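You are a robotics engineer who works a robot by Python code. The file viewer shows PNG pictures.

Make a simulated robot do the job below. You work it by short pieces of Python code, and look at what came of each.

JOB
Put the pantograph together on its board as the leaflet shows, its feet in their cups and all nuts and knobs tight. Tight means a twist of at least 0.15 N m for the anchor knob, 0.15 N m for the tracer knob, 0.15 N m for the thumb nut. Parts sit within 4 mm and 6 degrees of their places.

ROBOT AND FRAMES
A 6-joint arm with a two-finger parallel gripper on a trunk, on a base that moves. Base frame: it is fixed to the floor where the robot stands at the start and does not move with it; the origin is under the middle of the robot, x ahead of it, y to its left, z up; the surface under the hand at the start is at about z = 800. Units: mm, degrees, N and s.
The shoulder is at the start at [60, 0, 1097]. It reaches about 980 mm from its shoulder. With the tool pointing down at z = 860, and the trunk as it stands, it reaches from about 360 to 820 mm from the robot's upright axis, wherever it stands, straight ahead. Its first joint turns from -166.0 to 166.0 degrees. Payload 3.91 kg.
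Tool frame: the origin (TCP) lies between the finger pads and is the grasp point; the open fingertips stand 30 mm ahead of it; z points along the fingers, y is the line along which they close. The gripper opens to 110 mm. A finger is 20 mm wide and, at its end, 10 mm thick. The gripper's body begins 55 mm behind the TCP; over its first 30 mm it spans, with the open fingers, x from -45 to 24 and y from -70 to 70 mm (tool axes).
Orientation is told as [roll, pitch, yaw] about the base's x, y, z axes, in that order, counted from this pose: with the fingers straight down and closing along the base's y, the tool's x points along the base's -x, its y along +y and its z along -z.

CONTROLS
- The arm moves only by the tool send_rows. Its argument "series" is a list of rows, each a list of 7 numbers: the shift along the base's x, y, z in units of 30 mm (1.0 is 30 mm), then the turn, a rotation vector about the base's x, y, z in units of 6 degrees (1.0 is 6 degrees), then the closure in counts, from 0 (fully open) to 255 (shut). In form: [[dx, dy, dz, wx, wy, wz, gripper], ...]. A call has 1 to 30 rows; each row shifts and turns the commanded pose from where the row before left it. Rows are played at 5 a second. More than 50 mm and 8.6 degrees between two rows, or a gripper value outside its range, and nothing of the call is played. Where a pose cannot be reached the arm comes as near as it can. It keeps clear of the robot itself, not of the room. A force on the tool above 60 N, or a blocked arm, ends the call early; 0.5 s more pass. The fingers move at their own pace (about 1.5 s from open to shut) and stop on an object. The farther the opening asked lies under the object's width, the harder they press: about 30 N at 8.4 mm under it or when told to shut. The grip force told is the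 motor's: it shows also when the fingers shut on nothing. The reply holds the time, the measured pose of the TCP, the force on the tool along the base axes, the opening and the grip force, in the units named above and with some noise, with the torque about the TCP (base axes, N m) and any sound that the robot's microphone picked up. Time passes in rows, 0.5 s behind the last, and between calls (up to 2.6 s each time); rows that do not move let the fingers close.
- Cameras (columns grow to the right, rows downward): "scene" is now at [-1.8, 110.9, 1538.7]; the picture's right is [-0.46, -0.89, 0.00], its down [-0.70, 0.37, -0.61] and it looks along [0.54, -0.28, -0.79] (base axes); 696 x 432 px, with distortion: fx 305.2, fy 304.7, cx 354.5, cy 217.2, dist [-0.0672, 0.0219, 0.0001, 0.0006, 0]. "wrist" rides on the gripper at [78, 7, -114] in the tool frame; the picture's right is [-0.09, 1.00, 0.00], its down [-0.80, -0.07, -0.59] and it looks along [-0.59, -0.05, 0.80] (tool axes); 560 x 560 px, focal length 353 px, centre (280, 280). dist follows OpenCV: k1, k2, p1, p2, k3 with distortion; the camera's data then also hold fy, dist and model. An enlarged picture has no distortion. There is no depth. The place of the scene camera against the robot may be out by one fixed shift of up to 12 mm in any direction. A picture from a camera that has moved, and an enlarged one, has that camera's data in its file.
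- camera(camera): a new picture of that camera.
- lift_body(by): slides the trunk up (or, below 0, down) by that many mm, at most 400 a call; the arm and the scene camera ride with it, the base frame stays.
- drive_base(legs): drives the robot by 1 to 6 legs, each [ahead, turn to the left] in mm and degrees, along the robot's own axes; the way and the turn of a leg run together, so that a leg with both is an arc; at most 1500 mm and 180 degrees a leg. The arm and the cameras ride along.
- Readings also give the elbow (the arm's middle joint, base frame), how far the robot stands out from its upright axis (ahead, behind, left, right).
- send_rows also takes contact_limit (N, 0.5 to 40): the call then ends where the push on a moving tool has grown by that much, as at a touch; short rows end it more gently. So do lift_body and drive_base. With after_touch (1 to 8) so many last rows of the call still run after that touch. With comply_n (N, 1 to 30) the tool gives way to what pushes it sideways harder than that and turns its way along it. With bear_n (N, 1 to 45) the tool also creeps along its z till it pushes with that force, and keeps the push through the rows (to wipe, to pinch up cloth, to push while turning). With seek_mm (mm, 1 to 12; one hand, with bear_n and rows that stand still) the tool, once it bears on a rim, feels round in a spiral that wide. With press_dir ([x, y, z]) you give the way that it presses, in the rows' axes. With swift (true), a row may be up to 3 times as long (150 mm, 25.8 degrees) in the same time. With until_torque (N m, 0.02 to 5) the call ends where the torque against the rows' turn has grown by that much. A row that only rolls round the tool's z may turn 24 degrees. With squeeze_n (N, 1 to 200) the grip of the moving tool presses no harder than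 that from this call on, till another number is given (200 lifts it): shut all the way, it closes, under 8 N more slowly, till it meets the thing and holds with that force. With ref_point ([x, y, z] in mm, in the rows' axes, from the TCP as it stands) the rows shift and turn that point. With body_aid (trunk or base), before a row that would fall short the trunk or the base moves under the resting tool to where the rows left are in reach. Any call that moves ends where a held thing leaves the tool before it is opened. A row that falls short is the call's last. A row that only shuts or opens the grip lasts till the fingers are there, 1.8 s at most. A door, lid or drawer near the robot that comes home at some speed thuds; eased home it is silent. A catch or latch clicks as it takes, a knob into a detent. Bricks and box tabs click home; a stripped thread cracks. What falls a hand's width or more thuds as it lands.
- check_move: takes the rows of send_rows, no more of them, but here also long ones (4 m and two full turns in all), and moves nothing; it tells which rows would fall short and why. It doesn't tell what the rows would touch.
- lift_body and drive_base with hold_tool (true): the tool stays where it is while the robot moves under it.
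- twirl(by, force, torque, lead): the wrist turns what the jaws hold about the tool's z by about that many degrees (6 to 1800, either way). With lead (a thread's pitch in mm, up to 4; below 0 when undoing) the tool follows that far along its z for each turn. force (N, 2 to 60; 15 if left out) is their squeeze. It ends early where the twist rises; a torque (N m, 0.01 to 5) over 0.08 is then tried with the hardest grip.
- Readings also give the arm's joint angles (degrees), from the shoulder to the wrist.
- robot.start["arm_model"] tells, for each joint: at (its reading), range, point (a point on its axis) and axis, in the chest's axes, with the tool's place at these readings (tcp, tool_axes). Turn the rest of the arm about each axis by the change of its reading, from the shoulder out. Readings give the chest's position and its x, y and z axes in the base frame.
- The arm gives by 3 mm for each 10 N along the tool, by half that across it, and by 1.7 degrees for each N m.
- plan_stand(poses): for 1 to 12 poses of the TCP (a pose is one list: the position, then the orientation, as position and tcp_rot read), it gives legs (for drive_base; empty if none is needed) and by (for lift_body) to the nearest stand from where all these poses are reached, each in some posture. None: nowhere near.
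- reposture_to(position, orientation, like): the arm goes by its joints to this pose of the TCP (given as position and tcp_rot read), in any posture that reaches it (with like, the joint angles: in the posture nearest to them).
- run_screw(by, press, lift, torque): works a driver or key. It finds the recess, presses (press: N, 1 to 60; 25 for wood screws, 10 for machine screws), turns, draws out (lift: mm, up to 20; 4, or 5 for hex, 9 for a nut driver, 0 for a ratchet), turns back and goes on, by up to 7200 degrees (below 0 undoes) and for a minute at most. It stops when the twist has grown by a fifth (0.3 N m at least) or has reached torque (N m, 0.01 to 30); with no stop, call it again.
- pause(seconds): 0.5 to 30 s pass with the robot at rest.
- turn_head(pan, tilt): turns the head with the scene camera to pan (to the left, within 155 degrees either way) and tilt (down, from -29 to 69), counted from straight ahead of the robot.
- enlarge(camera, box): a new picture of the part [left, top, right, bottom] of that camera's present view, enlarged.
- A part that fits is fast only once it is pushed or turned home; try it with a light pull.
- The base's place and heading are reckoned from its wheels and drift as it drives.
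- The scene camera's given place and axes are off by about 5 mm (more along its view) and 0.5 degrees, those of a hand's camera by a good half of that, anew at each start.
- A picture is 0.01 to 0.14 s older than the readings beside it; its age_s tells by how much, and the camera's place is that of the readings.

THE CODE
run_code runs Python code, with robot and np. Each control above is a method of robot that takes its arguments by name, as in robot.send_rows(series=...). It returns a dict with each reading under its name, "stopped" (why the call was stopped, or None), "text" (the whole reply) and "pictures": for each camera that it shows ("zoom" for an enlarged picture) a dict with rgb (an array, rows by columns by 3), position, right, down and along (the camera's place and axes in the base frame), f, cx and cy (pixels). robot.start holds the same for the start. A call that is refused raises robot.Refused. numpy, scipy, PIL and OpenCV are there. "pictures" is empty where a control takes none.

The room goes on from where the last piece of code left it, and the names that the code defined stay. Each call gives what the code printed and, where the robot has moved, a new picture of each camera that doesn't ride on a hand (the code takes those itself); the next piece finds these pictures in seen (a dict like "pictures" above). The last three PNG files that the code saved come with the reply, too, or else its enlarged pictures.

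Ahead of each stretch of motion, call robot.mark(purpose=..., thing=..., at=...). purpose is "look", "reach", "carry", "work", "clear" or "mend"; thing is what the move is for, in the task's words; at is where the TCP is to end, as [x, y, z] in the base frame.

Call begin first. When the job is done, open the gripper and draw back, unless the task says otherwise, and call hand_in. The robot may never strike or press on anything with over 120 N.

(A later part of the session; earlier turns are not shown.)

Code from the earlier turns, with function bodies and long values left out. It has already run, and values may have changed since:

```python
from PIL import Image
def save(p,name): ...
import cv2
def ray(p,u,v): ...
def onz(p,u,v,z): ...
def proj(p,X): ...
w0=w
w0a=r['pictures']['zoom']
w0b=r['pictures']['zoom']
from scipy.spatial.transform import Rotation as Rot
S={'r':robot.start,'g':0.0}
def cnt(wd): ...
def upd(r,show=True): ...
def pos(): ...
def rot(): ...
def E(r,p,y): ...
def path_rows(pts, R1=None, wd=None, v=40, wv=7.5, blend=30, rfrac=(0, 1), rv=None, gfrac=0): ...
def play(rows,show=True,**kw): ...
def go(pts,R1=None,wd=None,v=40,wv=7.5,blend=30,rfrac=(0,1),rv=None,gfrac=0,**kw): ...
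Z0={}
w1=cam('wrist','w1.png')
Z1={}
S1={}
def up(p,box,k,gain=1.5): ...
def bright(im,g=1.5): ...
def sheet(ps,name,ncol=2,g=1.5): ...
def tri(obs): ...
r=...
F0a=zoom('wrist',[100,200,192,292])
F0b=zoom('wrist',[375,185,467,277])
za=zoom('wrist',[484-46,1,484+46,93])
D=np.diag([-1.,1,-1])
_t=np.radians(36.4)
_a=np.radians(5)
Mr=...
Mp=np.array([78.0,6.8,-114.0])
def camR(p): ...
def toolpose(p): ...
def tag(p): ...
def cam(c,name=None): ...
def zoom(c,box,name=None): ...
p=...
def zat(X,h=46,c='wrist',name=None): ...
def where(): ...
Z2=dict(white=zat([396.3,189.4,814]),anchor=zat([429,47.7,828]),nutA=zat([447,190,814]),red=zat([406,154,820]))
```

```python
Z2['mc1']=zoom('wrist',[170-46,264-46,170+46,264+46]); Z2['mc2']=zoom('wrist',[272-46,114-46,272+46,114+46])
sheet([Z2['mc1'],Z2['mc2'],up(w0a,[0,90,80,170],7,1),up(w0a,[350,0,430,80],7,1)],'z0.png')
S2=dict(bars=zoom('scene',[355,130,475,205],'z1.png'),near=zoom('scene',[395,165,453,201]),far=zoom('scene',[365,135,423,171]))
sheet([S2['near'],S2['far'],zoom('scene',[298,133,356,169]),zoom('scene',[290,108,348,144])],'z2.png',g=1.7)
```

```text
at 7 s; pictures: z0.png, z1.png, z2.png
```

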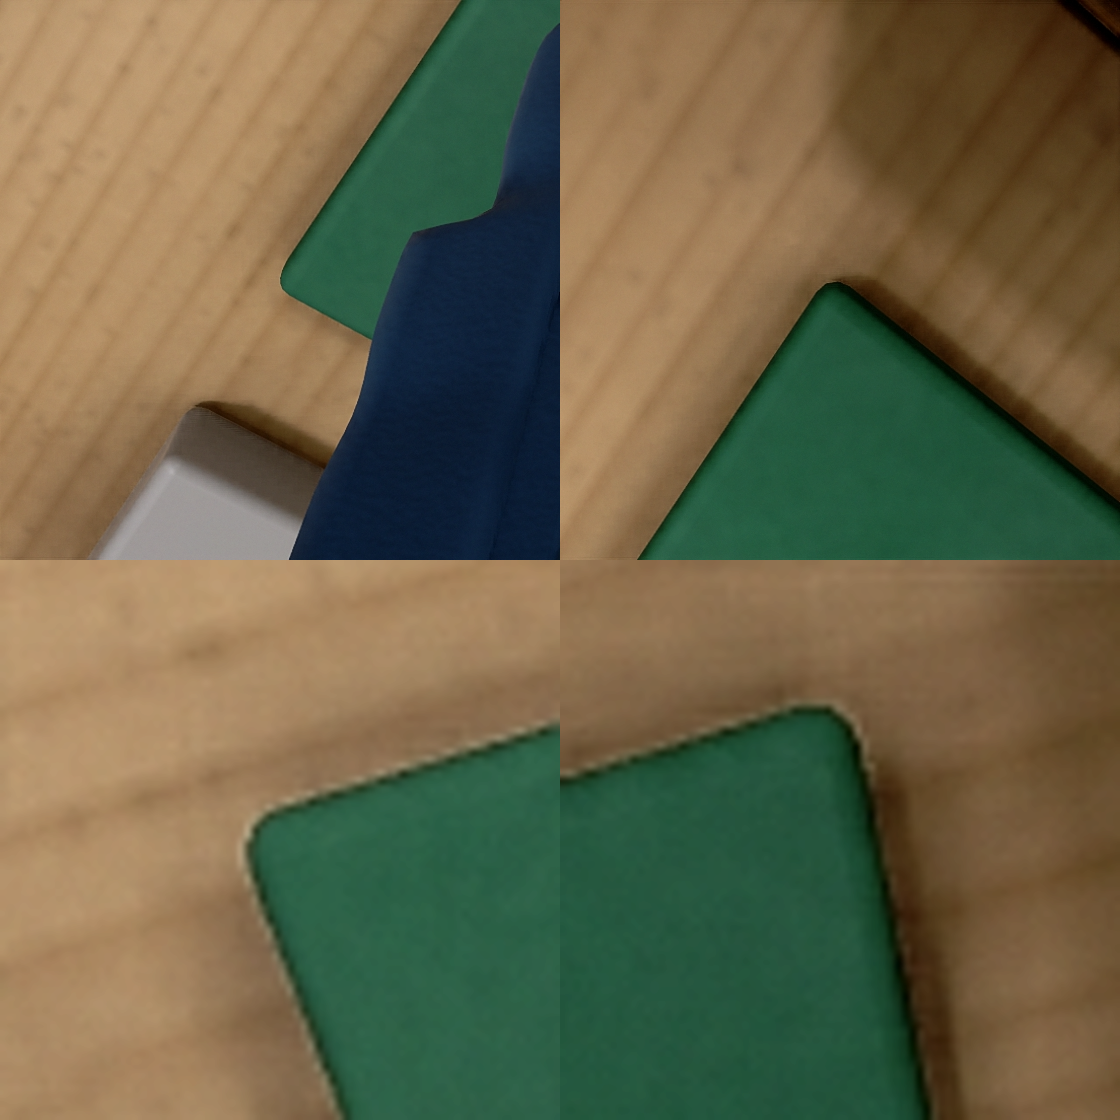

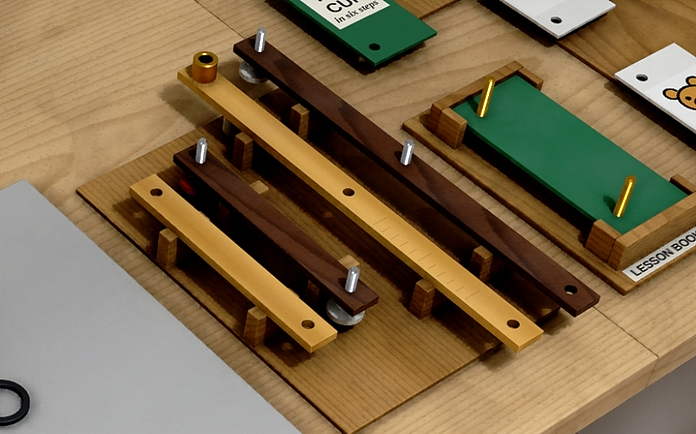

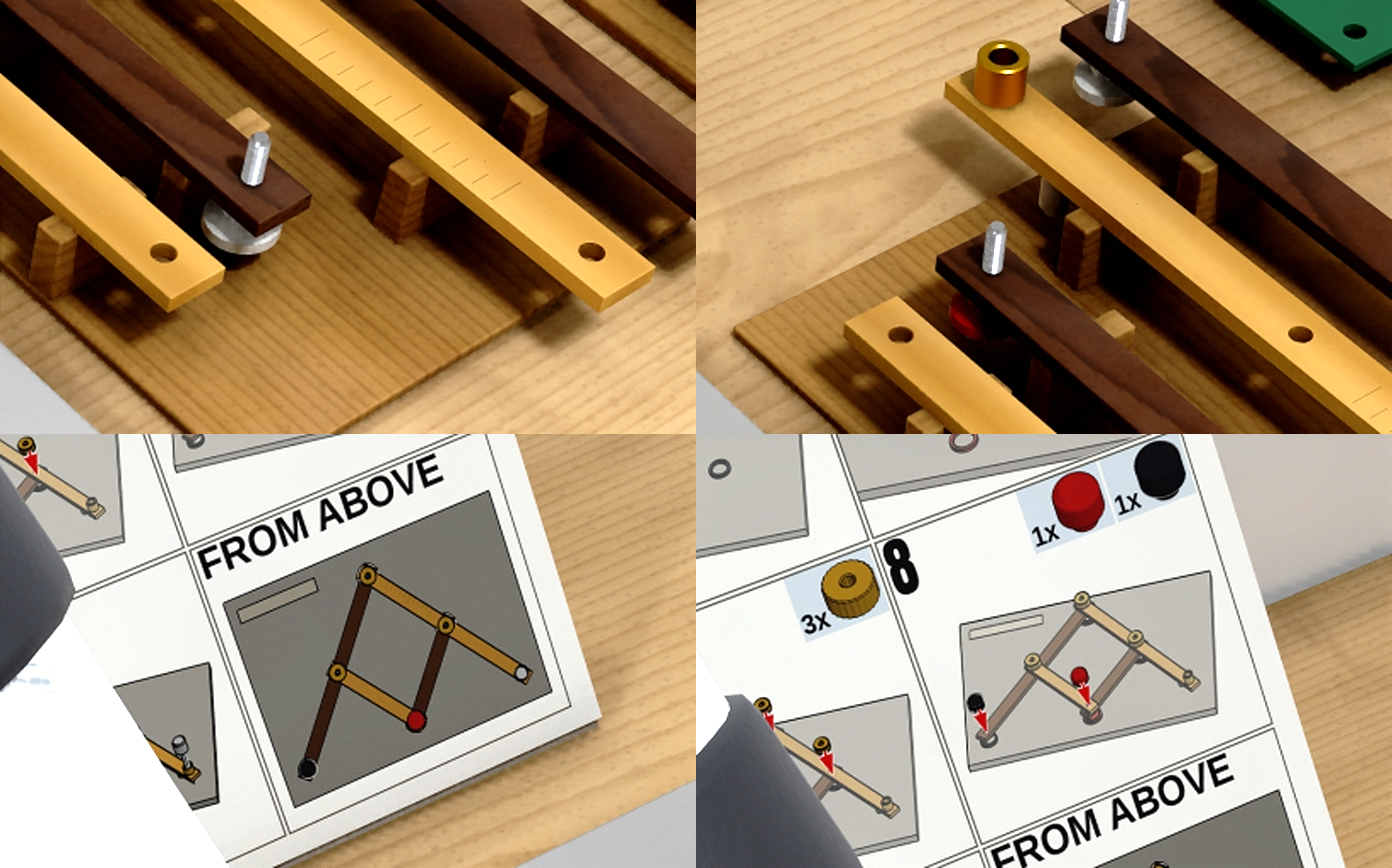

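```python
from scipy.optimize import least_squares
OBS=[('post',Z0['anchor'],208,318),('post',Z1['anchor'],373,265),('postb',Z0['anchor'],276,277),('postb',Z1['anchor'],279,250),
('steel',Z0['steel'],279,301),('steel',Z1['steel'],497,287),('mc3',Z0['steel'],189,374),('mc3',Z1['steel'],258,386),
('white',Z0['white'],285,284),('white',Z2['white'],279,295),
('mc1',w0a,254/7,90+266/7),('mc1',Z2['mc1'],280,285),('mc2',w0a,350+283/7,152/7),('mc2',Z2['mc2'],273,282)]
FOBS=[(F0a,333,158,10,-1,109.7),(F0b,173,118,10,1,109.7),(F0a,405,375,-10,-1,109.7),(F0b,143,355,-10,1,109.7),(Z2['nutA'],137,35,10,1,35.7),(Z2['red'],178,81,10,-1,35.7)]
CAL=dict(x=np.zeros(6),mode=0.0)
def tp(p,mode=None):
    mode=CAL['mode'] if mode is None else mode
    t,R=toolpose(p); return t*(1-mode)+p['tcp']*mode,R
def ptool(p,Xt,x):
    c=(Mr@Rot.from_rotvec(x[3:6],degrees=True).as_matrix()).T@(Xt-Mp-x[:3])
    return np.array([p['cx']+p['f']*c[0]/c[2],p['cy']+p['f']*c[1]/c[2]]),c[2]
def fix(p,tool=False):
    x=CAL['x']; t,R=tp(p)
    if tool: t,R=np.zeros(3),np.eye(3)
    C=R@Mr@Rot.from_rotvec(x[3:6],degrees=True).as_matrix()
    q=dict(p); q.update(position=t+R@(Mp+x[:3]),right=C[:,0],down=C[:,1],along=C[:,2]); return q
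def ba(mode,show=True):
    names=sorted({o[0] for o in OBS if sum(q[0]==o[0] for q in OBS)>1})
    X0=np.concatenate([tri([o[1:4] for o in OBS if o[0]==n])[0] for n in names])
    ob=[(names.index(o[0]),o,*tp(o[1],mode)) for o in OBS if o[0] in names]
    def f(x):
        r=[x[:3]/2.5,x[3:6]/0.3,[(x[6]-0.7)/0.5,x[7]/0.3,x[8]/0.5]]
        for p,u,v,tx,sg,wd in FOBS:
            q,d=ptool(p,np.array([tx+np.sign(tx)*x[7],sg*(wd/2+x[6]),30+x[8]]),x); r.append((q-[u,v])*d/p['f']/0.2)
        for i,(n,p,u,v),t,R in ob:
            q,d=ptool(p,R.T@(x[9+3*i:12+3*i]-t),x); r.append((q-[u,v])*d/p['f']/(0.1+d*0.0006))
        return np.concatenate(r)
    s=least_squares(f,np.r_[np.zeros(9),X0]); sd=np.sqrt(np.diag(np.linalg.inv(s.jac.T@s.jac)))
    P={n:s.x[9+3*i:12+3*i] for i,n in enumerate(names)}
    print('mode',mode,'cost',round(2*s.cost,1),'dof',len(s.fun)-len(s.x),'cal',s.x[:9],'sd',sd[:6])
    if show:
        for i,n in enumerate(names): print('  ',n,P[n],sd[9+3*i:12+3*i],'res',np.round(np.concatenate([s.fun[9+2*len(FOBS)+2*k:11+2*len(FOBS)+2*k] for k,o in enumerate(ob) if o[0]==i]),1))
        print('   fingers',s.fun[9:9+2*len(FOBS)])
    return s.x[:6],P
x,P=ba(0.0); ba(1.0)
```

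```text
mode 0.0 cost 6.9 dof 19 cal [ 2.11  0.45  0.75 -0.23  0.09  0.22  0.74 -0.21 -0.03] sd [0.5  0.35 0.7  0.1  0.1  0.05]
   mc1 [378.85 104.69 808.  ] [0.31 0.76 1.19] res [ 0.2  0.3 -0.4 -0.1]
   mc2 [362.75 215.29 805.05] [0.33 0.42 2.31] res [-0.3 -0.2  0.3  0. ]
   mc3 [664.13 144.15 805.94] [0.66 0.69 1.12] res [ 0.   0.3 -0.  -0.3]
   post [428.41  49.36 840.24] [0.36 0.54 0.83] res [ 0.1  0.4 -0.1 -0.4]
   postb [428.15  49.29 814.35] [0.38 0.58 0.85] res [-0.  -0.1  0.   0.1]
   steel [631.52 168.79 824.78] [0.62 0.63 1.09] res [ 0.   0.1 -0.  -0.1]
   white [395.35 191.33 818.24] [0.43 0.48 1.54] res [ 0.1  0.1 -0.1  0. ]
   fingers [-0.5  -0.74  0.01  1.05  0.16 -0.16 -0.01  0.3   0.2   0.4   0.26 -0.98]
mode 1.0 cost 13.9 dof 19 cal [ 1.67 -0.39  0.36 -0.    0.37  0.12  0.76 -0.22 -0.01] sd [0.49 0.35 0.7  0.1  0.1  0.05]
   mc1 [378.64 101.24 801.62] [0.31 0.77 1.21] res [ 0.   0.1 -0.1 -0. ]
   mc2 [361.76 214.13 797.96] [0.33 0.42 2.34] res [-0.2 -0.2  0.2  0. ]
   mc3 [662.15 144.55 808.05] [0.65 0.69 1.12] res [ 0.   0.3 -0.  -0.3]
   post [428.21  49.11 842.77] [0.35 0.53 0.83] res [ 0.2  0.8 -0.1 -0.7]
   postb [427.85  49.13 817.01] [0.38 0.57 0.85] res [ 0.   0.2 -0.  -0.2]
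   steel [629.69 168.86 826.97] [0.61 0.63 1.09] res [ 0.   0.1 -0.  -0.1]
   white [395.21 189.74 812.08] [0.44 0.48 1.56] res [ 0.2  0.1 -0.2  0. ]
   fingers [-0.51 -1.44 -0.06  1.75 -0.34 -0.63 -0.36  0.91  0.66  0.59  0.61 -1.24]
at 7 s; pictures: none, as the robot has not moved
```

```python
CAL['x']=x
def rpos(): return np.array(S['r']['position'],float)
def tag(p): p['tcp']=rpos(); p['rot']=np.array(S['r']['tcp_rot']); p['j']=np.array(S['r']['joint angles']); return p
def _pose():
    p=robot.camera(camera='wrist')['pictures']['wrist']; return toolpose(p)
def pos(): return _pose()[0]
def rot(): return Rot.from_matrix(_pose()[1]@D)
def where():
    t,R=_pose(); print('cam-tool',t,Rot.from_matrix(R@D).as_euler('xyz',degrees=True),'read',rpos()); return t
def zat(X,h=46,c='wrist',name=None,tool=False):
    p=cam(c); u,v=proj(fix(p,tool) if c=='wrist' else p,X); H,W=p['rgb'].shape[:2]; hv=h*H/W
    u=np.clip(u,h,W-h); v=np.clip(v,hv,H-hv)
    return zoom(c,[u-h,v-hv,u+h,v+hv],name)
def grip(wd,n=1,**kw): return play([[0,0,0,0,0,0,cnt(wd)]]*n,**kw)
robot.mark(purpose='reach',thing='white spacer',at=[395.3,191.2,837.5])
go([[395.3,191.2,865],[395.3,191.2,837.5]],E(0,0,-40),v=12,contact_limit=6)
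where()
w3=cam('wrist','w1.png'); Z3=dict(white=zat([395.3,191.2,814],h=60,name='z0.png'))
```

```text
t 9.0 pos [395.6, 190.9, 837.6] rot [0.0, -0.2, -40.3] F [-0.8, 0.0, 0.5] M [-0.01, -0.01, 0.06] w 35.7 gf 0.1 j [-29.8, 36.6, 0.0, 131.1, -0.7, 12.2, 70.8] stop None {"joints allow a turn about the tool's z of": [100.0, -240.0]}
cam-tool [394.19 191.76 837.49] [  0.03  -0.22 -40.27] read [395.6 190.9 837.6]
at 9 s; pictures: scene, w1.png, z0.png
```

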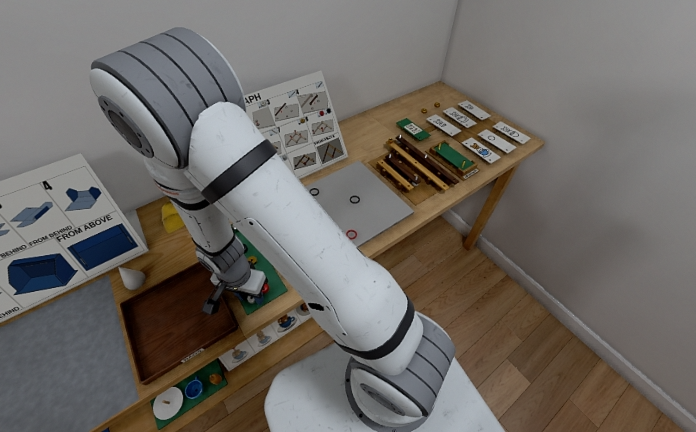

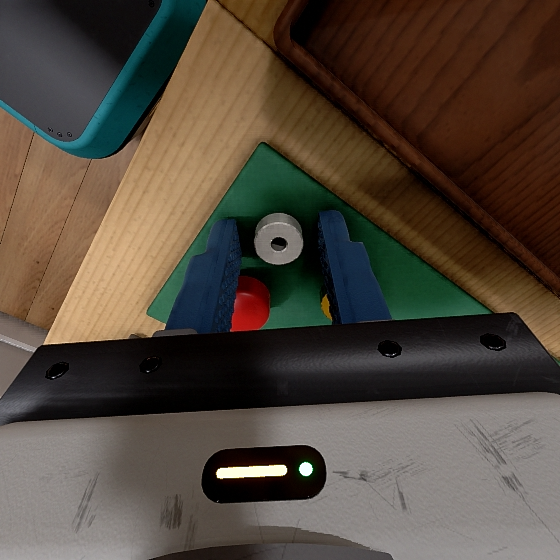

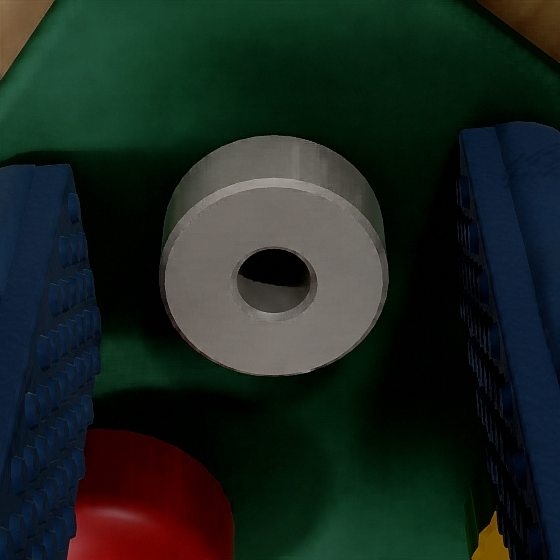

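```python
OBS.append(('white',Z3['white'],274.5,284.5))
Z3['mc2']=zat([362.75,215.3,805],name='z0.png')
x,P=ba(0.0); ba(1.0,False)
CAL['x']=x
q=fix(Z3['white']); zt=P['white'][2]
print('dia',np.linalg.norm(onz(q,160,280,zt-.5)-onz(q,388,280,zt-.5)),'hole',np.linalg.norm(onz(q,237,280,zt-.5)-onz(q,311,280,zt-.5)))
for h in (9,10,11,12): print(h,np.linalg.norm((onz(q,274,135,zt-h)-P['white'])[:2]))
```

```text
mode 0.0 cost 28.2 dof 21 cal [ 2.33  0.94  0.81 -0.31 -0.06  0.16  0.77 -0.2  -0.  ] sd [0.49 0.32 0.7  0.1  0.1  0.04]
   mc1 [378.99 103.78 807.19] [0.3  0.72 1.17] res [ 0.1  0.2 -0.2 -0.1]
   mc2 [362.98 214.78 802.54] [0.32 0.41 2.25] res [-0.1 -0.   0.1  0. ]
   mc3 [664.57 143.24 805.76] [0.65 0.65 1.11] res [-0.  -0.3  0.   0.3]
   post [428.62  48.59 840.23] [0.35 0.5  0.82] res [ 0.1  0.7 -0.1 -0.6]
   postb [428.39  48.46 814.34] [0.37 0.53 0.85] res [ 0.   0.1 -0.  -0.1]
   steel [631.99 167.98 824.43] [0.61 0.6  1.08] res [-0.1 -0.5  0.1  0.5]
   white [396.1  190.18 813.5 ] [0.39 0.41 1.16] res [-0.7  1.  -1.1 -3.3  0.9  2.2]
   fingers [-0.33 -0.89  0.15  1.24  0.44 -0.41  0.16  0.56  0.21  0.48  0.09 -0.99]
mode 1.0 cost 54.5 dof 21 cal [ 1.44 -1.15  0.26  0.09  0.61  0.21  0.73 -0.23 -0.05] sd [0.49 0.32 0.7  0.1  0.09 0.04]
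dia 22.076991226951762 hole 7.1653391362691945
9 11.888688598352704
10 11.397340849345305
11 10.906004674035179
12 10.414681710468528
at 9 s; pictures: z0.png
```

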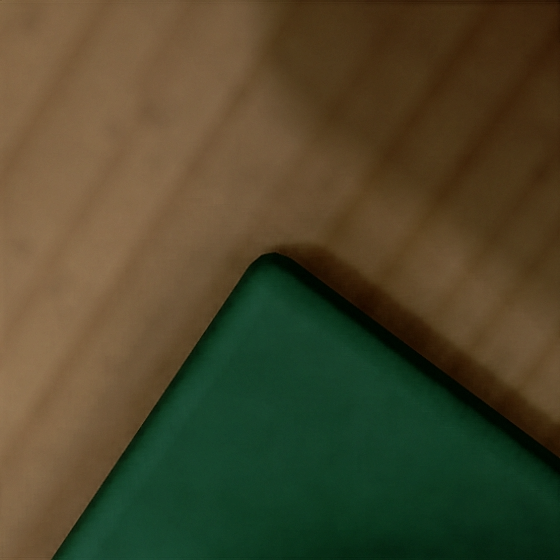

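```python
OBS.append(('mc2',Z3['mc2'],271,253))
def pkey(p): return tuple(np.round(p['position']/1.0,1))
def ba(mode=0.0,show=True,sp=0.5,sr=0.04,names_show=None):
    names=sorted({o[0] for o in OBS if sum(q[0]==o[0] for q in OBS)>1})
    X0=np.concatenate([tri([o[1:4] for o in OBS if o[0]==n])[0] for n in names])
    keys=[]
    for o in OBS:
        if pkey(o[1]) not in keys: keys.append(pkey(o[1]))
    ob=[(names.index(o[0]),o,*tp(o[1],mode),keys.index(pkey(o[1]))) for o in OBS if o[0] in names]
    n0=9+3*len(names)
    def f(x):
        e=x[n0:].reshape(-1,6); Re=Rot.from_rotvec(e[:,3:],degrees=True).as_matrix()
        C=(Mr@Rot.from_rotvec(x[3:6],degrees=True).as_matrix()).T
        def pt(p,Xt):
            c=C@(Xt-Mp-x[:3]); return np.array([p['cx']+p['f']*c[0]/c[2],p['cy']+p['f']*c[1]/c[2]]),c[2]
        r=[x[:3]/2.5,x[3:6]/0.3,[(x[6]-0.7)/0.5,x[7]/0.3,x[8]/0.5]]
        for p,u,v,tx,sg,wd in FOBS:
            q,d=pt(p,np.array([tx+np.sign(tx)*x[7],sg*(wd/2+x[6]),30+x[8]])); r.append((q-[u,v])*d/p['f']/0.2)
        for i,(n,p,u,v),t,R,k in ob:
            q,d=pt(p,(Re[k]@R).T@(x[9+3*i:12+3*i]-t-e[k,:3])); r.append((q-[u,v])*d/p['f']/(0.05+d*0.0005))
        r.append((e/[sp,sp,sp,sr,sr,sr]).ravel())
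        return np.concatenate(r)
    s=least_squares(f,np.r_[np.zeros(9),X0,np.zeros(6*len(keys))]); H=s.jac.T@s.jac; sd=np.sqrt(np.diag(np.linalg.inv(H)))
    P={n:s.x[9+3*i:12+3*i] for i,n in enumerate(names)}
    print('mode',mode,'cost',round(2*s.cost,1),'dof',len(s.fun)-len(s.x),'cal',s.x[:9],'sd',sd[:6])
    if show:
        for i,n in enumerate(names):
            if names_show is None or n in names_show: print('  ',n,P[n],sd[9+3*i:12+3*i],'res',np.round(np.concatenate([s.fun[9+2*len(FOBS)+2*k:11+2*len(FOBS)+2*k] for k,o in enumerate(ob) if o[0]==i]),1))
        print(s.x[n0:].reshape(-1,6)[-8:])
    CAL['e']=dict(zip(keys,s.x[n0:].reshape(-1,6)))
    return s.x[:6],P
ba(1.0); ba(0.5); x,P=ba(0.0); CAL['x']=x
q=fix(Z3['white'],True)
for zt in (21,23,25): print(onz(q,274.5,284.5,zt),np.linalg.norm(onz(q,160,280,zt+.5)-onz(q,388,280,zt+.5)))
```

```text
mode 1.0 cost 17.7 dof 23 cal [ 1.69 -0.26  0.36 -0.01  0.31  0.26  0.77 -0.22 -0.02] sd [0.54 0.39 0.75 0.15 0.12 0.07]
   mc1 [378.87 102.34 803.71] [0.53 0.86 1.45] res [ 0.2  0.3 -0.3 -0.1]
   mc2 [362.33 214.56 801.07] [0.52 0.52 2.53] res [-0.5 -0.2  0.4 -0.2 -0.   0.2]
   mc3 [662.48 144.3  808.02] [0.86 0.73 1.48] res [ 0.   0.1 -0.  -0.1]
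   post [428.23  49.42 842.66] [0.51 0.53 1.08] res [ 0.1  0.6 -0.1 -0.5]
   postb [427.88  49.45 816.9 ] [0.55 0.56 1.13] res [-0.  -0.2  0.   0.2]
   steel [630.06 168.68 826.97] [0.78 0.68 1.41] res [-0.  -0.1  0.   0.1]
   white [395.39 190.35 815.13] [0.6  0.55 1.6 ] res [ 0.3 -0.2  0.2  0.8 -0.2 -0.5]
[[ 0.41  0.12 -0.    0.   -0.01  0.02]
 [-0.5  -0.04 -0.08 -0.    0.01  0.01]
 [ 0.8  -0.11  0.52 -0.   -0.01 -0.01]
 [-0.71  0.03 -0.43 -0.    0.    0.  ]]
mode 0.5 cost 7.7 dof 23 cal [ 1.63  0.2   0.38 -0.01  0.15  0.26  0.76 -0.22 -0.02] sd [0.55 0.39 0.75 0.15 0.12 0.07]
   mc1 [378.55 103.14 804.88] [0.52 0.86 1.45] res [ 0.1  0.2 -0.2 -0.1]
   mc2 [362.28 214.92 801.42] [0.52 0.53 2.54] res [-0.4 -0.2  0.3 -0.3  0.1  0.2]
   mc3 [663.   144.01 806.6 ] [0.86 0.73 1.48] res [ 0.   0.1 -0.  -0.1]
   post [428.02  49.36 841.56] [0.51 0.53 1.08] res [ 0.1  0.5 -0.1 -0.5]
   postb [427.66  49.33 815.74] [0.55 0.56 1.13] res [-0.1 -0.3  0.1  0.3]
   steel [630.54 168.55 825.55] [0.79 0.68 1.41] res [-0.  -0.1  0.   0.1]
   white [395.24 190.75 815.65] [0.6  0.55 1.6 ] res [ 0.4  0.1 -0.   0.4 -0.2 -0.3]
[[ 0.39  0.05  0.01 -0.   -0.01  0.01]
 [-0.32 -0.03 -0.05 -0.    0.01  0.01]
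 [ 0.03  0.1   0.19  0.   -0.   -0.01]
 [-0.1  -0.13 -0.14 -0.   -0.   -0.  ]]
mode 0.0 cost 9.9 dof 23 cal [ 1.58  0.67  0.41 -0.01 -0.    0.26  0.76 -0.22 -0.01] sd [0.55 0.39 0.75 0.15 0.12 0.07]
   mc1 [378.23 103.93 806.06] [0.52 0.86 1.45] res [ 0.1  0.1 -0.1 -0. ]
   mc2 [362.22 215.28 801.76] [0.52 0.53 2.55] res [-0.4 -0.2  0.1 -0.3  0.2  0.2]
   mc3 [663.52 143.7  805.17] [0.86 0.74 1.48] res [ 0.   0.1 -0.  -0.1]
   post [427.81  49.28 840.46] [0.51 0.54 1.08] res [ 0.1  0.4 -0.1 -0.4]
   postb [427.44  49.2  814.58] [0.55 0.57 1.13] res [-0.1 -0.4  0.1  0.3]
   steel [631.02 168.4  824.12] [0.79 0.68 1.42] res [-0.  -0.1  0.   0.1]
   white [395.08 191.15 816.15] [0.6  0.55 1.6 ] res [ 0.4  0.3 -0.2 -0.  -0.1  0. ]
[[ 0.37 -0.02  0.02 -0.   -0.01  0.01]
 [-0.13 -0.01 -0.02 -0.    0.    0.  ]
 [-0.74  0.31 -0.15  0.    0.01 -0.  ]
 [ 0.5  -0.28  0.15 -0.   -0.   -0.  ]]
[-0.14  0.04 21.  ] 21.591041773207582
[-1.32 -0.08 23.  ] 21.910704665912203
[-2.51 -0.19 25.  ] 22.230367558616816
at 9 s; pictures: none, as the robot has not moved
```

```python
CAL['mode']=0.35; x,P=ba(0.35,False); CAL['x']=x
def _pose():
    p=tag(robot.camera(camera='wrist')['pictures']['wrist']); return tp(p)
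grip(0,squeeze_n=15)
g1=zat([0,0,23],tool=True)
robot.mark(purpose='carry',thing='white spacer',at=[427,50,850])
p0=pos()
go([[p0[0],p0[1],900],[427.1,49.8,900]],E(0,0,-30),v=30,blend=35)
where()
w4=cam('wrist','w1.png'); Z4=dict(held=zat([0,0,23],tool=True),post=zat([428,49.3,830]))
sheet([g1,Z4['held'],Z4['post']],'z0.png')
```

```text
mode 0.35 cost 7.1 dof 23 cal [ 1.62  0.34  0.39 -0.01  0.11  0.26  0.76 -0.22 -0.01] sd [0.55 0.39 0.75 0.15 0.12 0.07]
t 10.2 pos [396.0, 191.1, 837.5] rot [0.0, -0.2, -40.3] F [0.1, -0.4, 0.7] M [-0.01, -0.01, 0.0] w 20.6 gf 13.5 j [-29.8, 36.6, 0.0, 131.0, -0.7, 12.3, 70.7] stop None {'mean force': [0.02, 0.3, -0.05], "joints allow a turn about the tool's z of": [100.0, -240.0]}
t 12.3 pos [428.5, 47.0, 901.4] rot [0.2, 0.5, -30.0] F [-0.4, 0.6, 0.0] M [-0.01, -0.04, -0.03] w 20.6 gf 13.2 j [-7.2, 25.9, 0.0, 133.9, 1.2, 20.5, 36.0] stop None {"joints allow a turn about the tool's z of": [130.0, -210.0]}
cam-tool [427.82  48.2  900.76] [  0.17   0.41 -30.07] read [428.5  47.  901.4]
at 12 s; pictures: scene, w1.png, z0.png
```

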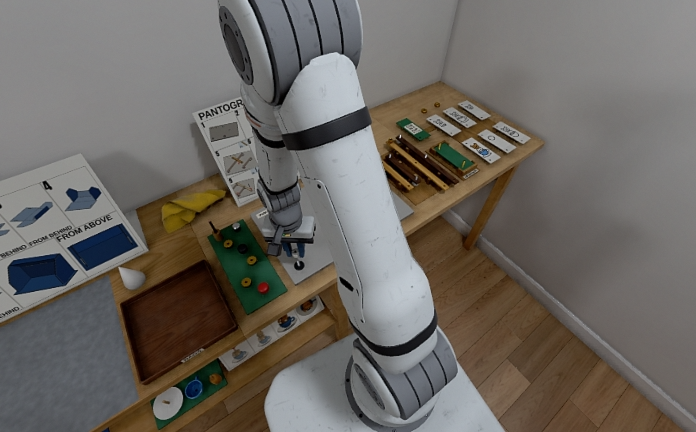

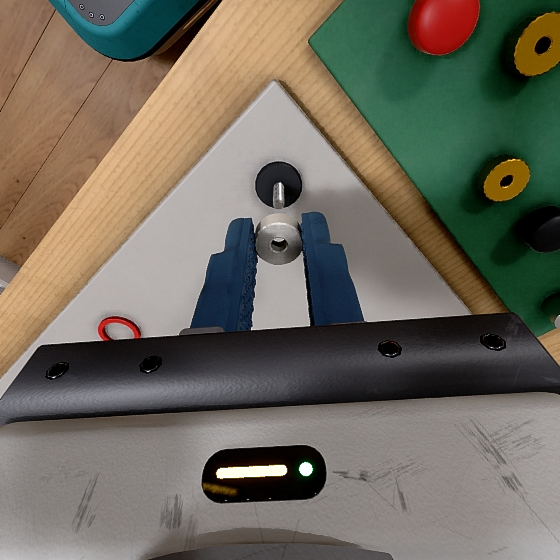

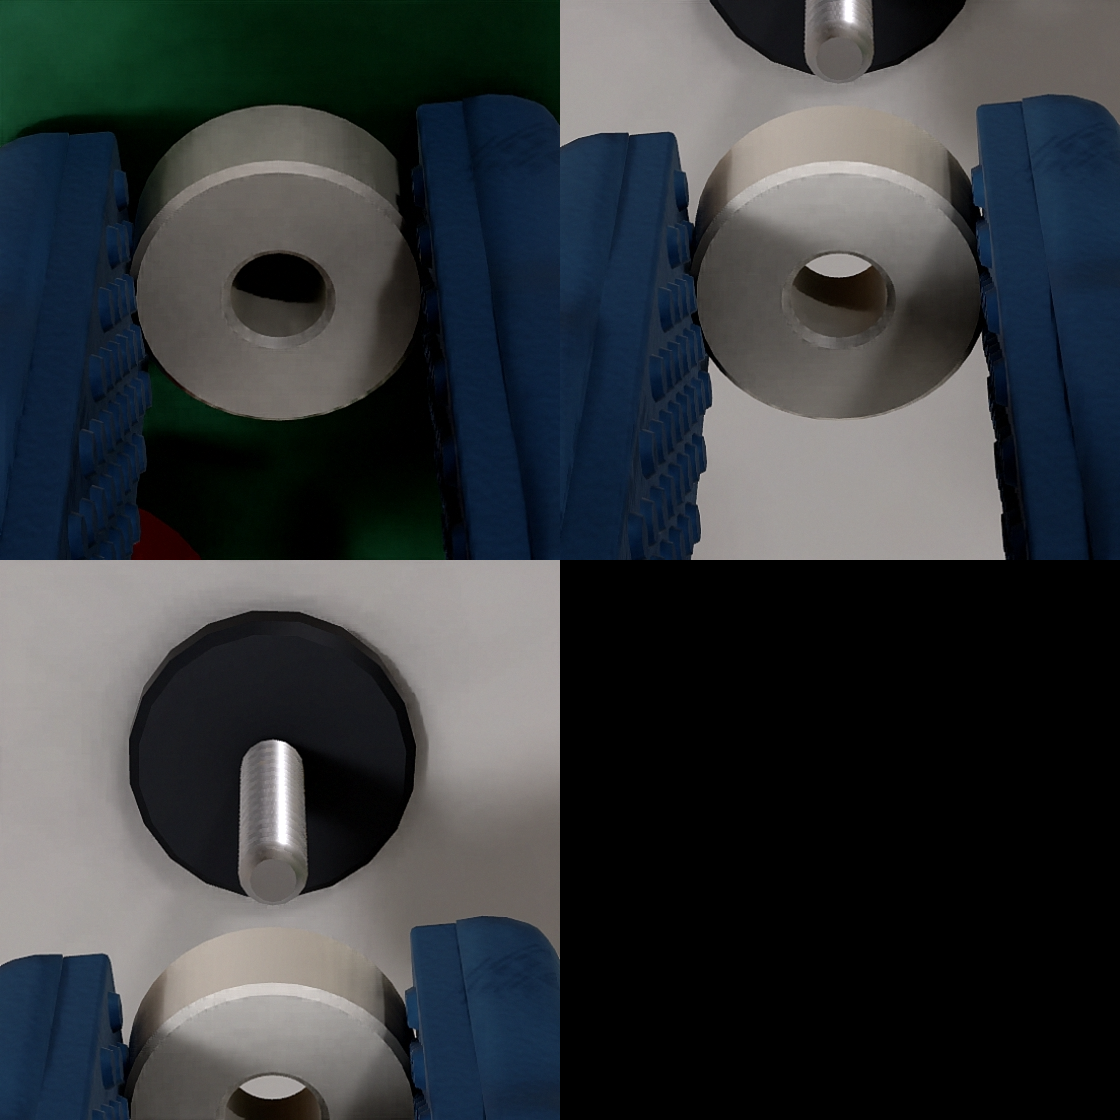

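```python
def zpx(u,v,h=46,name=None):
    u=np.clip(u,h,560-h); v=np.clip(v,h,560-h); return zoom('wrist',[u-h,v-h,u+h,v+h],name)
Z4['redcup']=zpx(120,328); Z4['nutA']=zpx(543,46); Z4['nutB']=zpx(507,181); Z4['mc1']=zpx(309,40); Z4['red']=zpx(444,20)
sheet([Z4['redcup'],Z4['nutA'],Z4['nutB'],Z4['mc1']],'z0.png')
sheet([Z0['nutA'],Z0['nutB'],Z1['cupB'],Z1['cupC']],'z1.png')
sheet([Z0['red'],Z0['black'],Z4['red'],Z0['nutC']],'z2.png')
```

```text
at 12 s; pictures: z0.png, z1.png, z2.png
```

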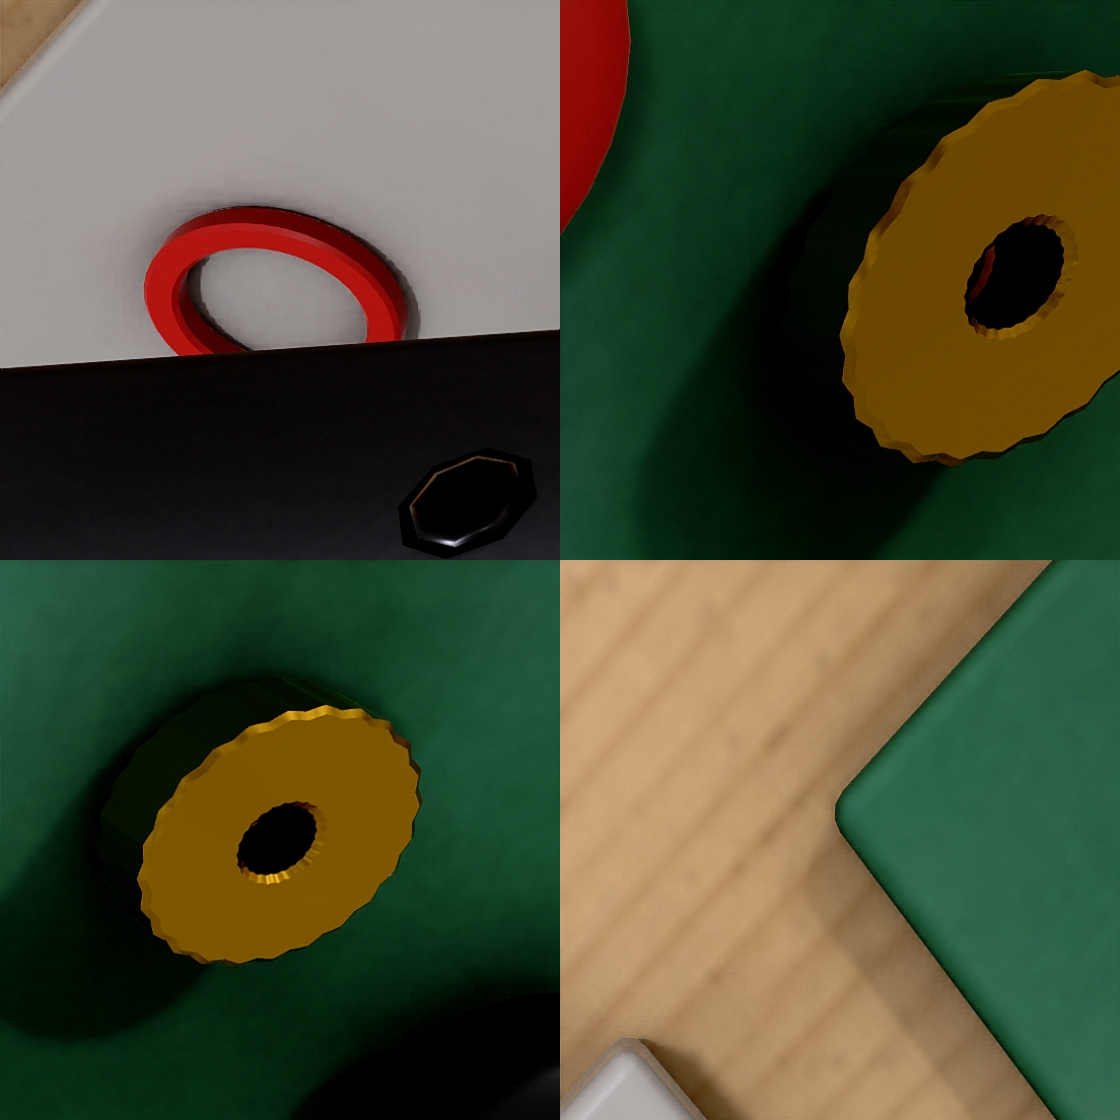

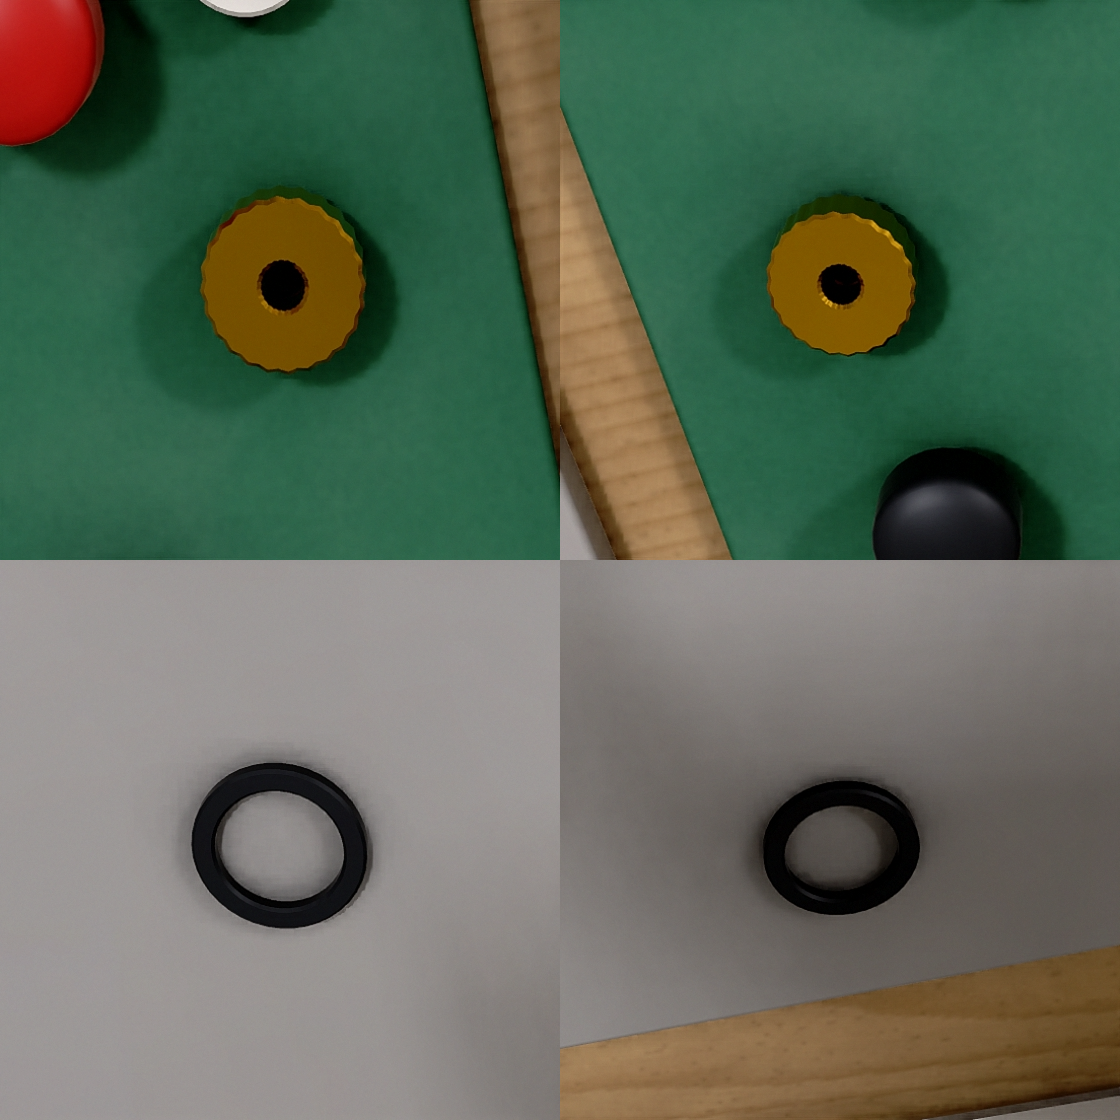

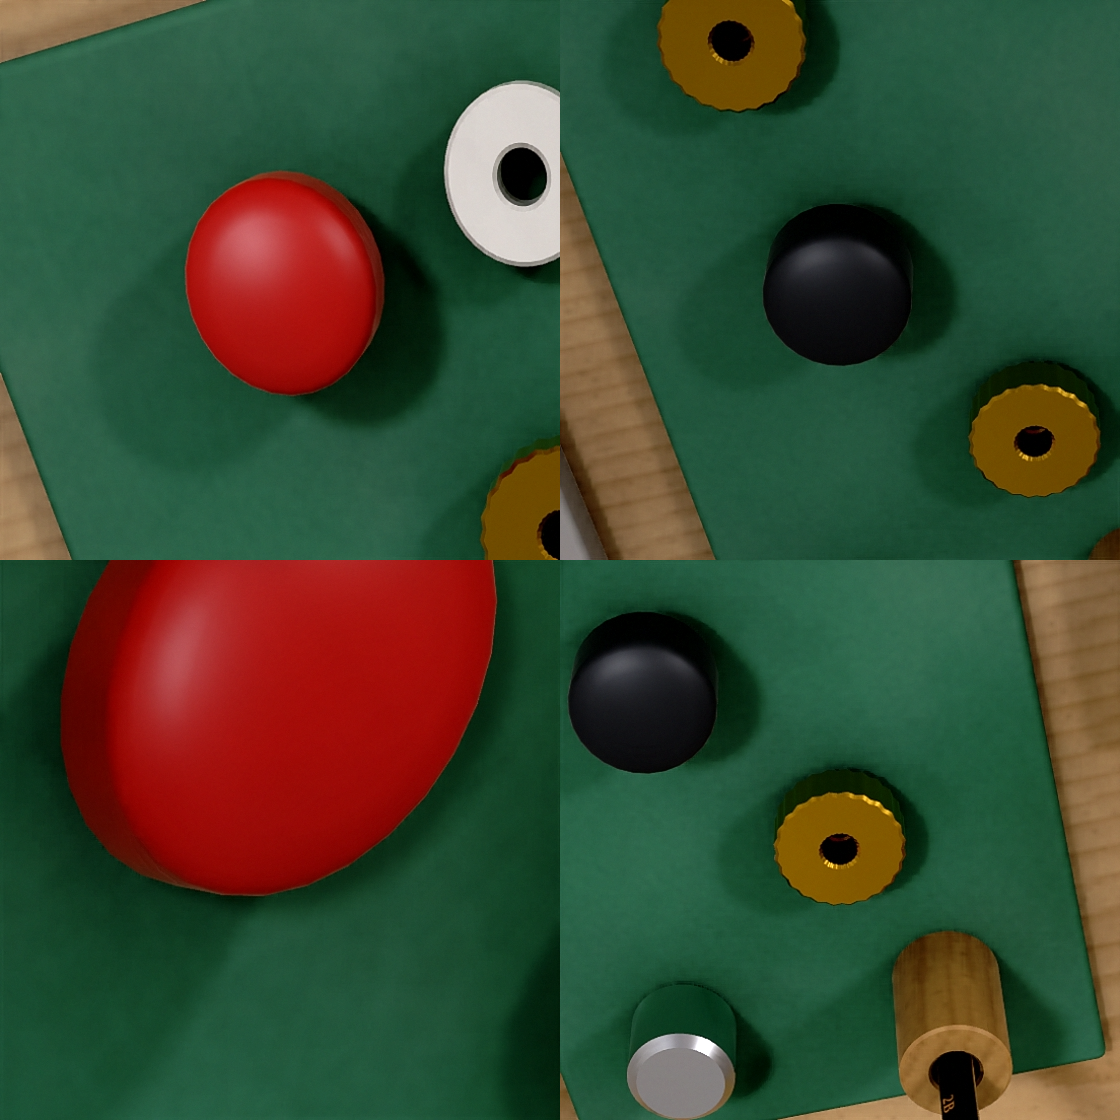

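```python
OBS+= [('post',Z4['post'],274,320.5),('postb',Z4['post'],272.5,208),('nutA',Z0['nutA'],283,286),('nutA',Z4['nutA'],461,277),('nutB',Z0['nutB'],281,286),('nutB',Z4['nutB'],282,282),('mc1',Z4['mc1'],274.5,254),('redcup',Z1['redcup'],284,281),('redcup',Z4['redcup'],272,307)]
FOBS+=[(Z4['held'],116,133,10,-1,20.6),(Z4['held'],415,105,10,1,20.6)]
for m in (0,0.5,1): ba(m,False)
x,P=ba(0.35); CAL['x']=x
q=fix(Z4['held'],True)
for zt in (21,22,23,24): print(onz(q,278.5,301,zt),np.linalg.norm(onz(q,136,296,zt)-onz(q,421,296,zt)))
q=fix(Z4['post']); print(onz(q,274,320.5,P['post'][2]),onz(q,272.5,208,P['postb'][2]))
q=fix(Z4['post'],True); zt=pos()[2]-P['post'][2]; print(onz(q,274,320.5,zt), 'post dia',np.linalg.norm(onz(q,239,305,zt+2)-onz(q,308,305,zt+2)))
for n,uv in dict(redcup=(284,281),cupB=(279,287.5),cupC=(281.5,290)).items(): print(n,onz(fix(Z1[n]),*uv,815.5))
```

```text
mode 0 cost 28.3 dof 36 cal [ 1.25  0.53  0.36  0.1   0.03  0.31  0.72 -0.25 -0.01] sd [0.46 0.34 0.67 0.14 0.11 0.07]
mode 0.5 cost 20.4 dof 36 cal [ 1.42  0.26  0.36  0.06  0.13  0.28  0.73 -0.24 -0.01] sd [0.46 0.34 0.67 0.14 0.11 0.07]
mode 1 cost 31.7 dof 36 cal [ 1.58 -0.02  0.36  0.02  0.24  0.25  0.74 -0.23 -0.02] sd [0.46 0.34 0.67 0.14 0.11 0.07]
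mode 0.35 cost 20.8 dof 36 cal [ 1.37  0.34  0.36  0.07  0.1   0.29  0.73 -0.24 -0.01] sd [0.46 0.34 0.67 0.14 0.11 0.07]
   mc1 [378.48 102.23 803.  ] [0.42 0.43 0.9 ] res [-1.1  1.  -0.  -0.6  0.3 -0.4]
   mc2 [362.16 214.86 799.94] [0.43 0.41 1.94] res [-0.3 -0.1  0.1 -0.3  0.1  0.2]
   mc3 [662.62 143.68 806.25] [0.8  0.62 1.27] res [ 0.   0.1 -0.  -0.1]
   nutA [442.12 190.66 818.54] [0.47 0.42 1.05] res [-0.1  0.4 -0.1 -0.2]
   nutB [499.84 159.34 818.46] [0.57 0.43 1.08] res [ 0.1 -0.2  0.   0.1]
   post [427.63  49.4  841.47] [0.42 0.42 0.89] res [ 0.3 -0.4 -0.2 -0.4  0.2  0.5]
   postb [427.33  49.41 815.78] [0.45 0.44 0.94] res [ 0.3 -0.6  0.4  0.9 -0.7 -0. ]
   redcup [ 451.93 -121.98  813.94] [0.55 0.6  1.02] res [-0.3 -0.8  0.7  0.5]
   steel [630.2  168.25 825.26] [0.73 0.56 1.22] res [-0.  -0.1  0.   0.1]
   white [395.2  190.64 814.7 ] [0.48 0.41 1.25] res [ 0.6  0.2 -0.2  0.5 -0.2 -0.3]
[[ 0.56 -0.27 -0.06 -0.01 -0.02  0.01]
 [-0.43 -0.01 -0.    0.    0.01 -0.01]
 [-0.43  0.13 -0.21  0.01  0.   -0.01]
 [-0.28 -0.05 -0.24 -0.    0.   -0.  ]
 [ 0.58  0.2   0.52  0.   -0.    0.02]]
[-0.38 -0.03 21.  ] 20.63092744838325
[-0.97 -0.09 22.  ] 20.78415460391687
[-1.57 -0.14 23.  ] 20.937381759450492
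[-2.16 -0.19 24.  ] 21.090608914984116
[426.77  49.36 841.47] [426.65  49.41 815.78]
[ 1.06  0.3  59.3 ] post dia 6.006351902944925
redcup [ 452.33 -121.94  815.5 ]
cupB [ 566.76 -192.53  815.5 ]
cupC [656.14 -92.06 815.5 ]
at 12 s; pictures: none, as the robot has not moved
```

```python
def toolpt(Xt):
    t,R=_pose(); return t+R@np.array(Xt,float)
d=np.array([426.75,49.38,0])-toolpt([-1.5,-0.1,34]); d[2]=0; print(d)
p0=pos()+d
go([[p0[0],p0[1],885],[p0[0],p0[1],850]],v=8,blend=6,contact_limit=4)
where()
sheet([cam('wrist'),zat([0,0,23],tool=True)],'z0.png')
```

```text
[-2.16  1.81  0.  ]
t 14.3 pos [424.9, 51.4, 872.4] rot [0.1, 0.4, -30.0] F [0.5, 0.0, 1.1] M [-0.04, 0.03, 0.01] w 20.0 gf 15.0 j [-7.7, 30.1, 0.0, 134.3, 1.3, 15.8, 36.5] stop stopped in row 6: the force on the tool changed by as much as was asked; the commanded pose now lies on the row's line, as far along as the tool got {"joints allow a turn about the tool's z of": [130.0, -210.0], 'stopped in row 6': "the force on the tool changed by as much as was asked; the commanded pose now lies on the row's line, as far along as the tool got"}
cam-tool [424.98  51.77 872.46] [  0.16   0.36 -30.07] read [424.9  51.4 872.4]
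at 14 s; pictures: scene, z0.png
```

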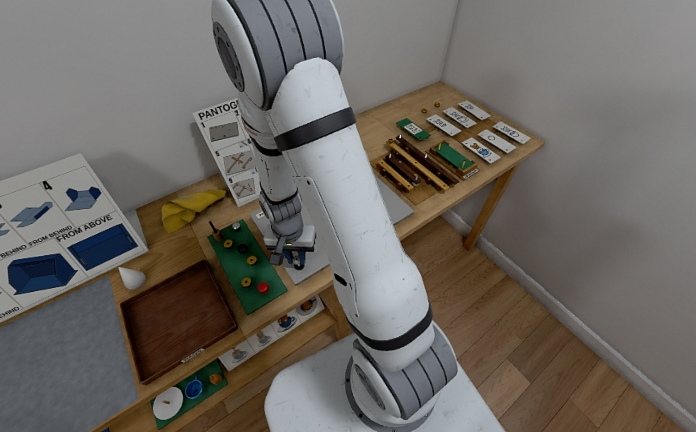

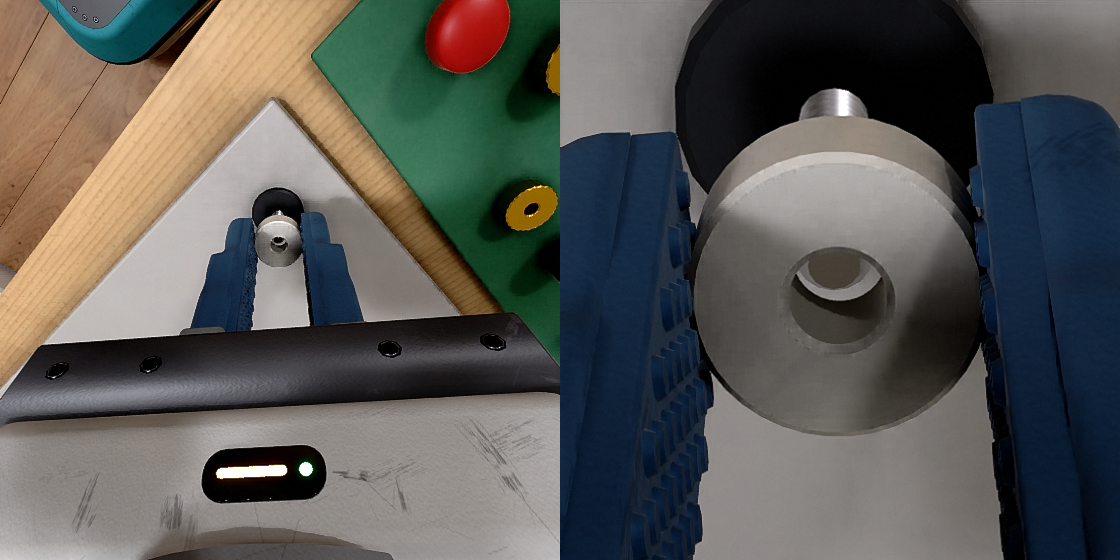

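```python
Z5=dict(post=zat([0,0,45],tool=True),held=zat([0,0,23],tool=True))
def circ(c,r,n=60,ax=None):
    a=np.linspace(0,2*np.pi,n,endpoint=False); P=np.c_[r*np.cos(a),r*np.sin(a),0*a]
    if ax is not None: P=ax.apply(P)
    return np.array(c,float)+P
def over(p,curves,tool=False,g=1.0,raw=False):
    q=p if raw else fix(p,tool); im=np.ascontiguousarray(bright(p['rgb'],g))
    for k,c in enumerate(curves):
        col=[(0,255,0),(255,0,255),(0,255,255),(255,255,0)][k%4]
        for X in np.atleast_2d(c):
            u,v=proj(q,X)
            if abs(u)<5000 and abs(v)<5000: cv2.circle(im,(int(round(u*16)),int(round(v*16))),16,col,-1,cv2.LINE_AA,4)
    return im
q=fix(Z5['held'],True); t,R=_pose()
print(onz(q,273,118,t[2]-815.8),onz(q,274,262,t[2]-841.5),onz(q,278.5,301,23))
print(R.T@(np.array([427.4,49.4,815.8])-t),R.T@(np.array([427.4,49.4,841.5])-t))
sheet([over(Z5['post'],[circ([427.4,49.4,815.8],3),circ([427.4,49.4,815.3],15),circ([427.4,49.4,841.5],2)]),Z5['post'],zat([420,55,845],h=29,c='scene')],'z0.png',g=1.8)
```

```text
[-3.17 -0.71 56.66] [-2.79 -0.59 30.96] [-1.57 -0.14 23.  ]
[-3.64 -1.   56.63] [-3.48 -0.93 30.93]
at 14 s; pictures: z0.png
```

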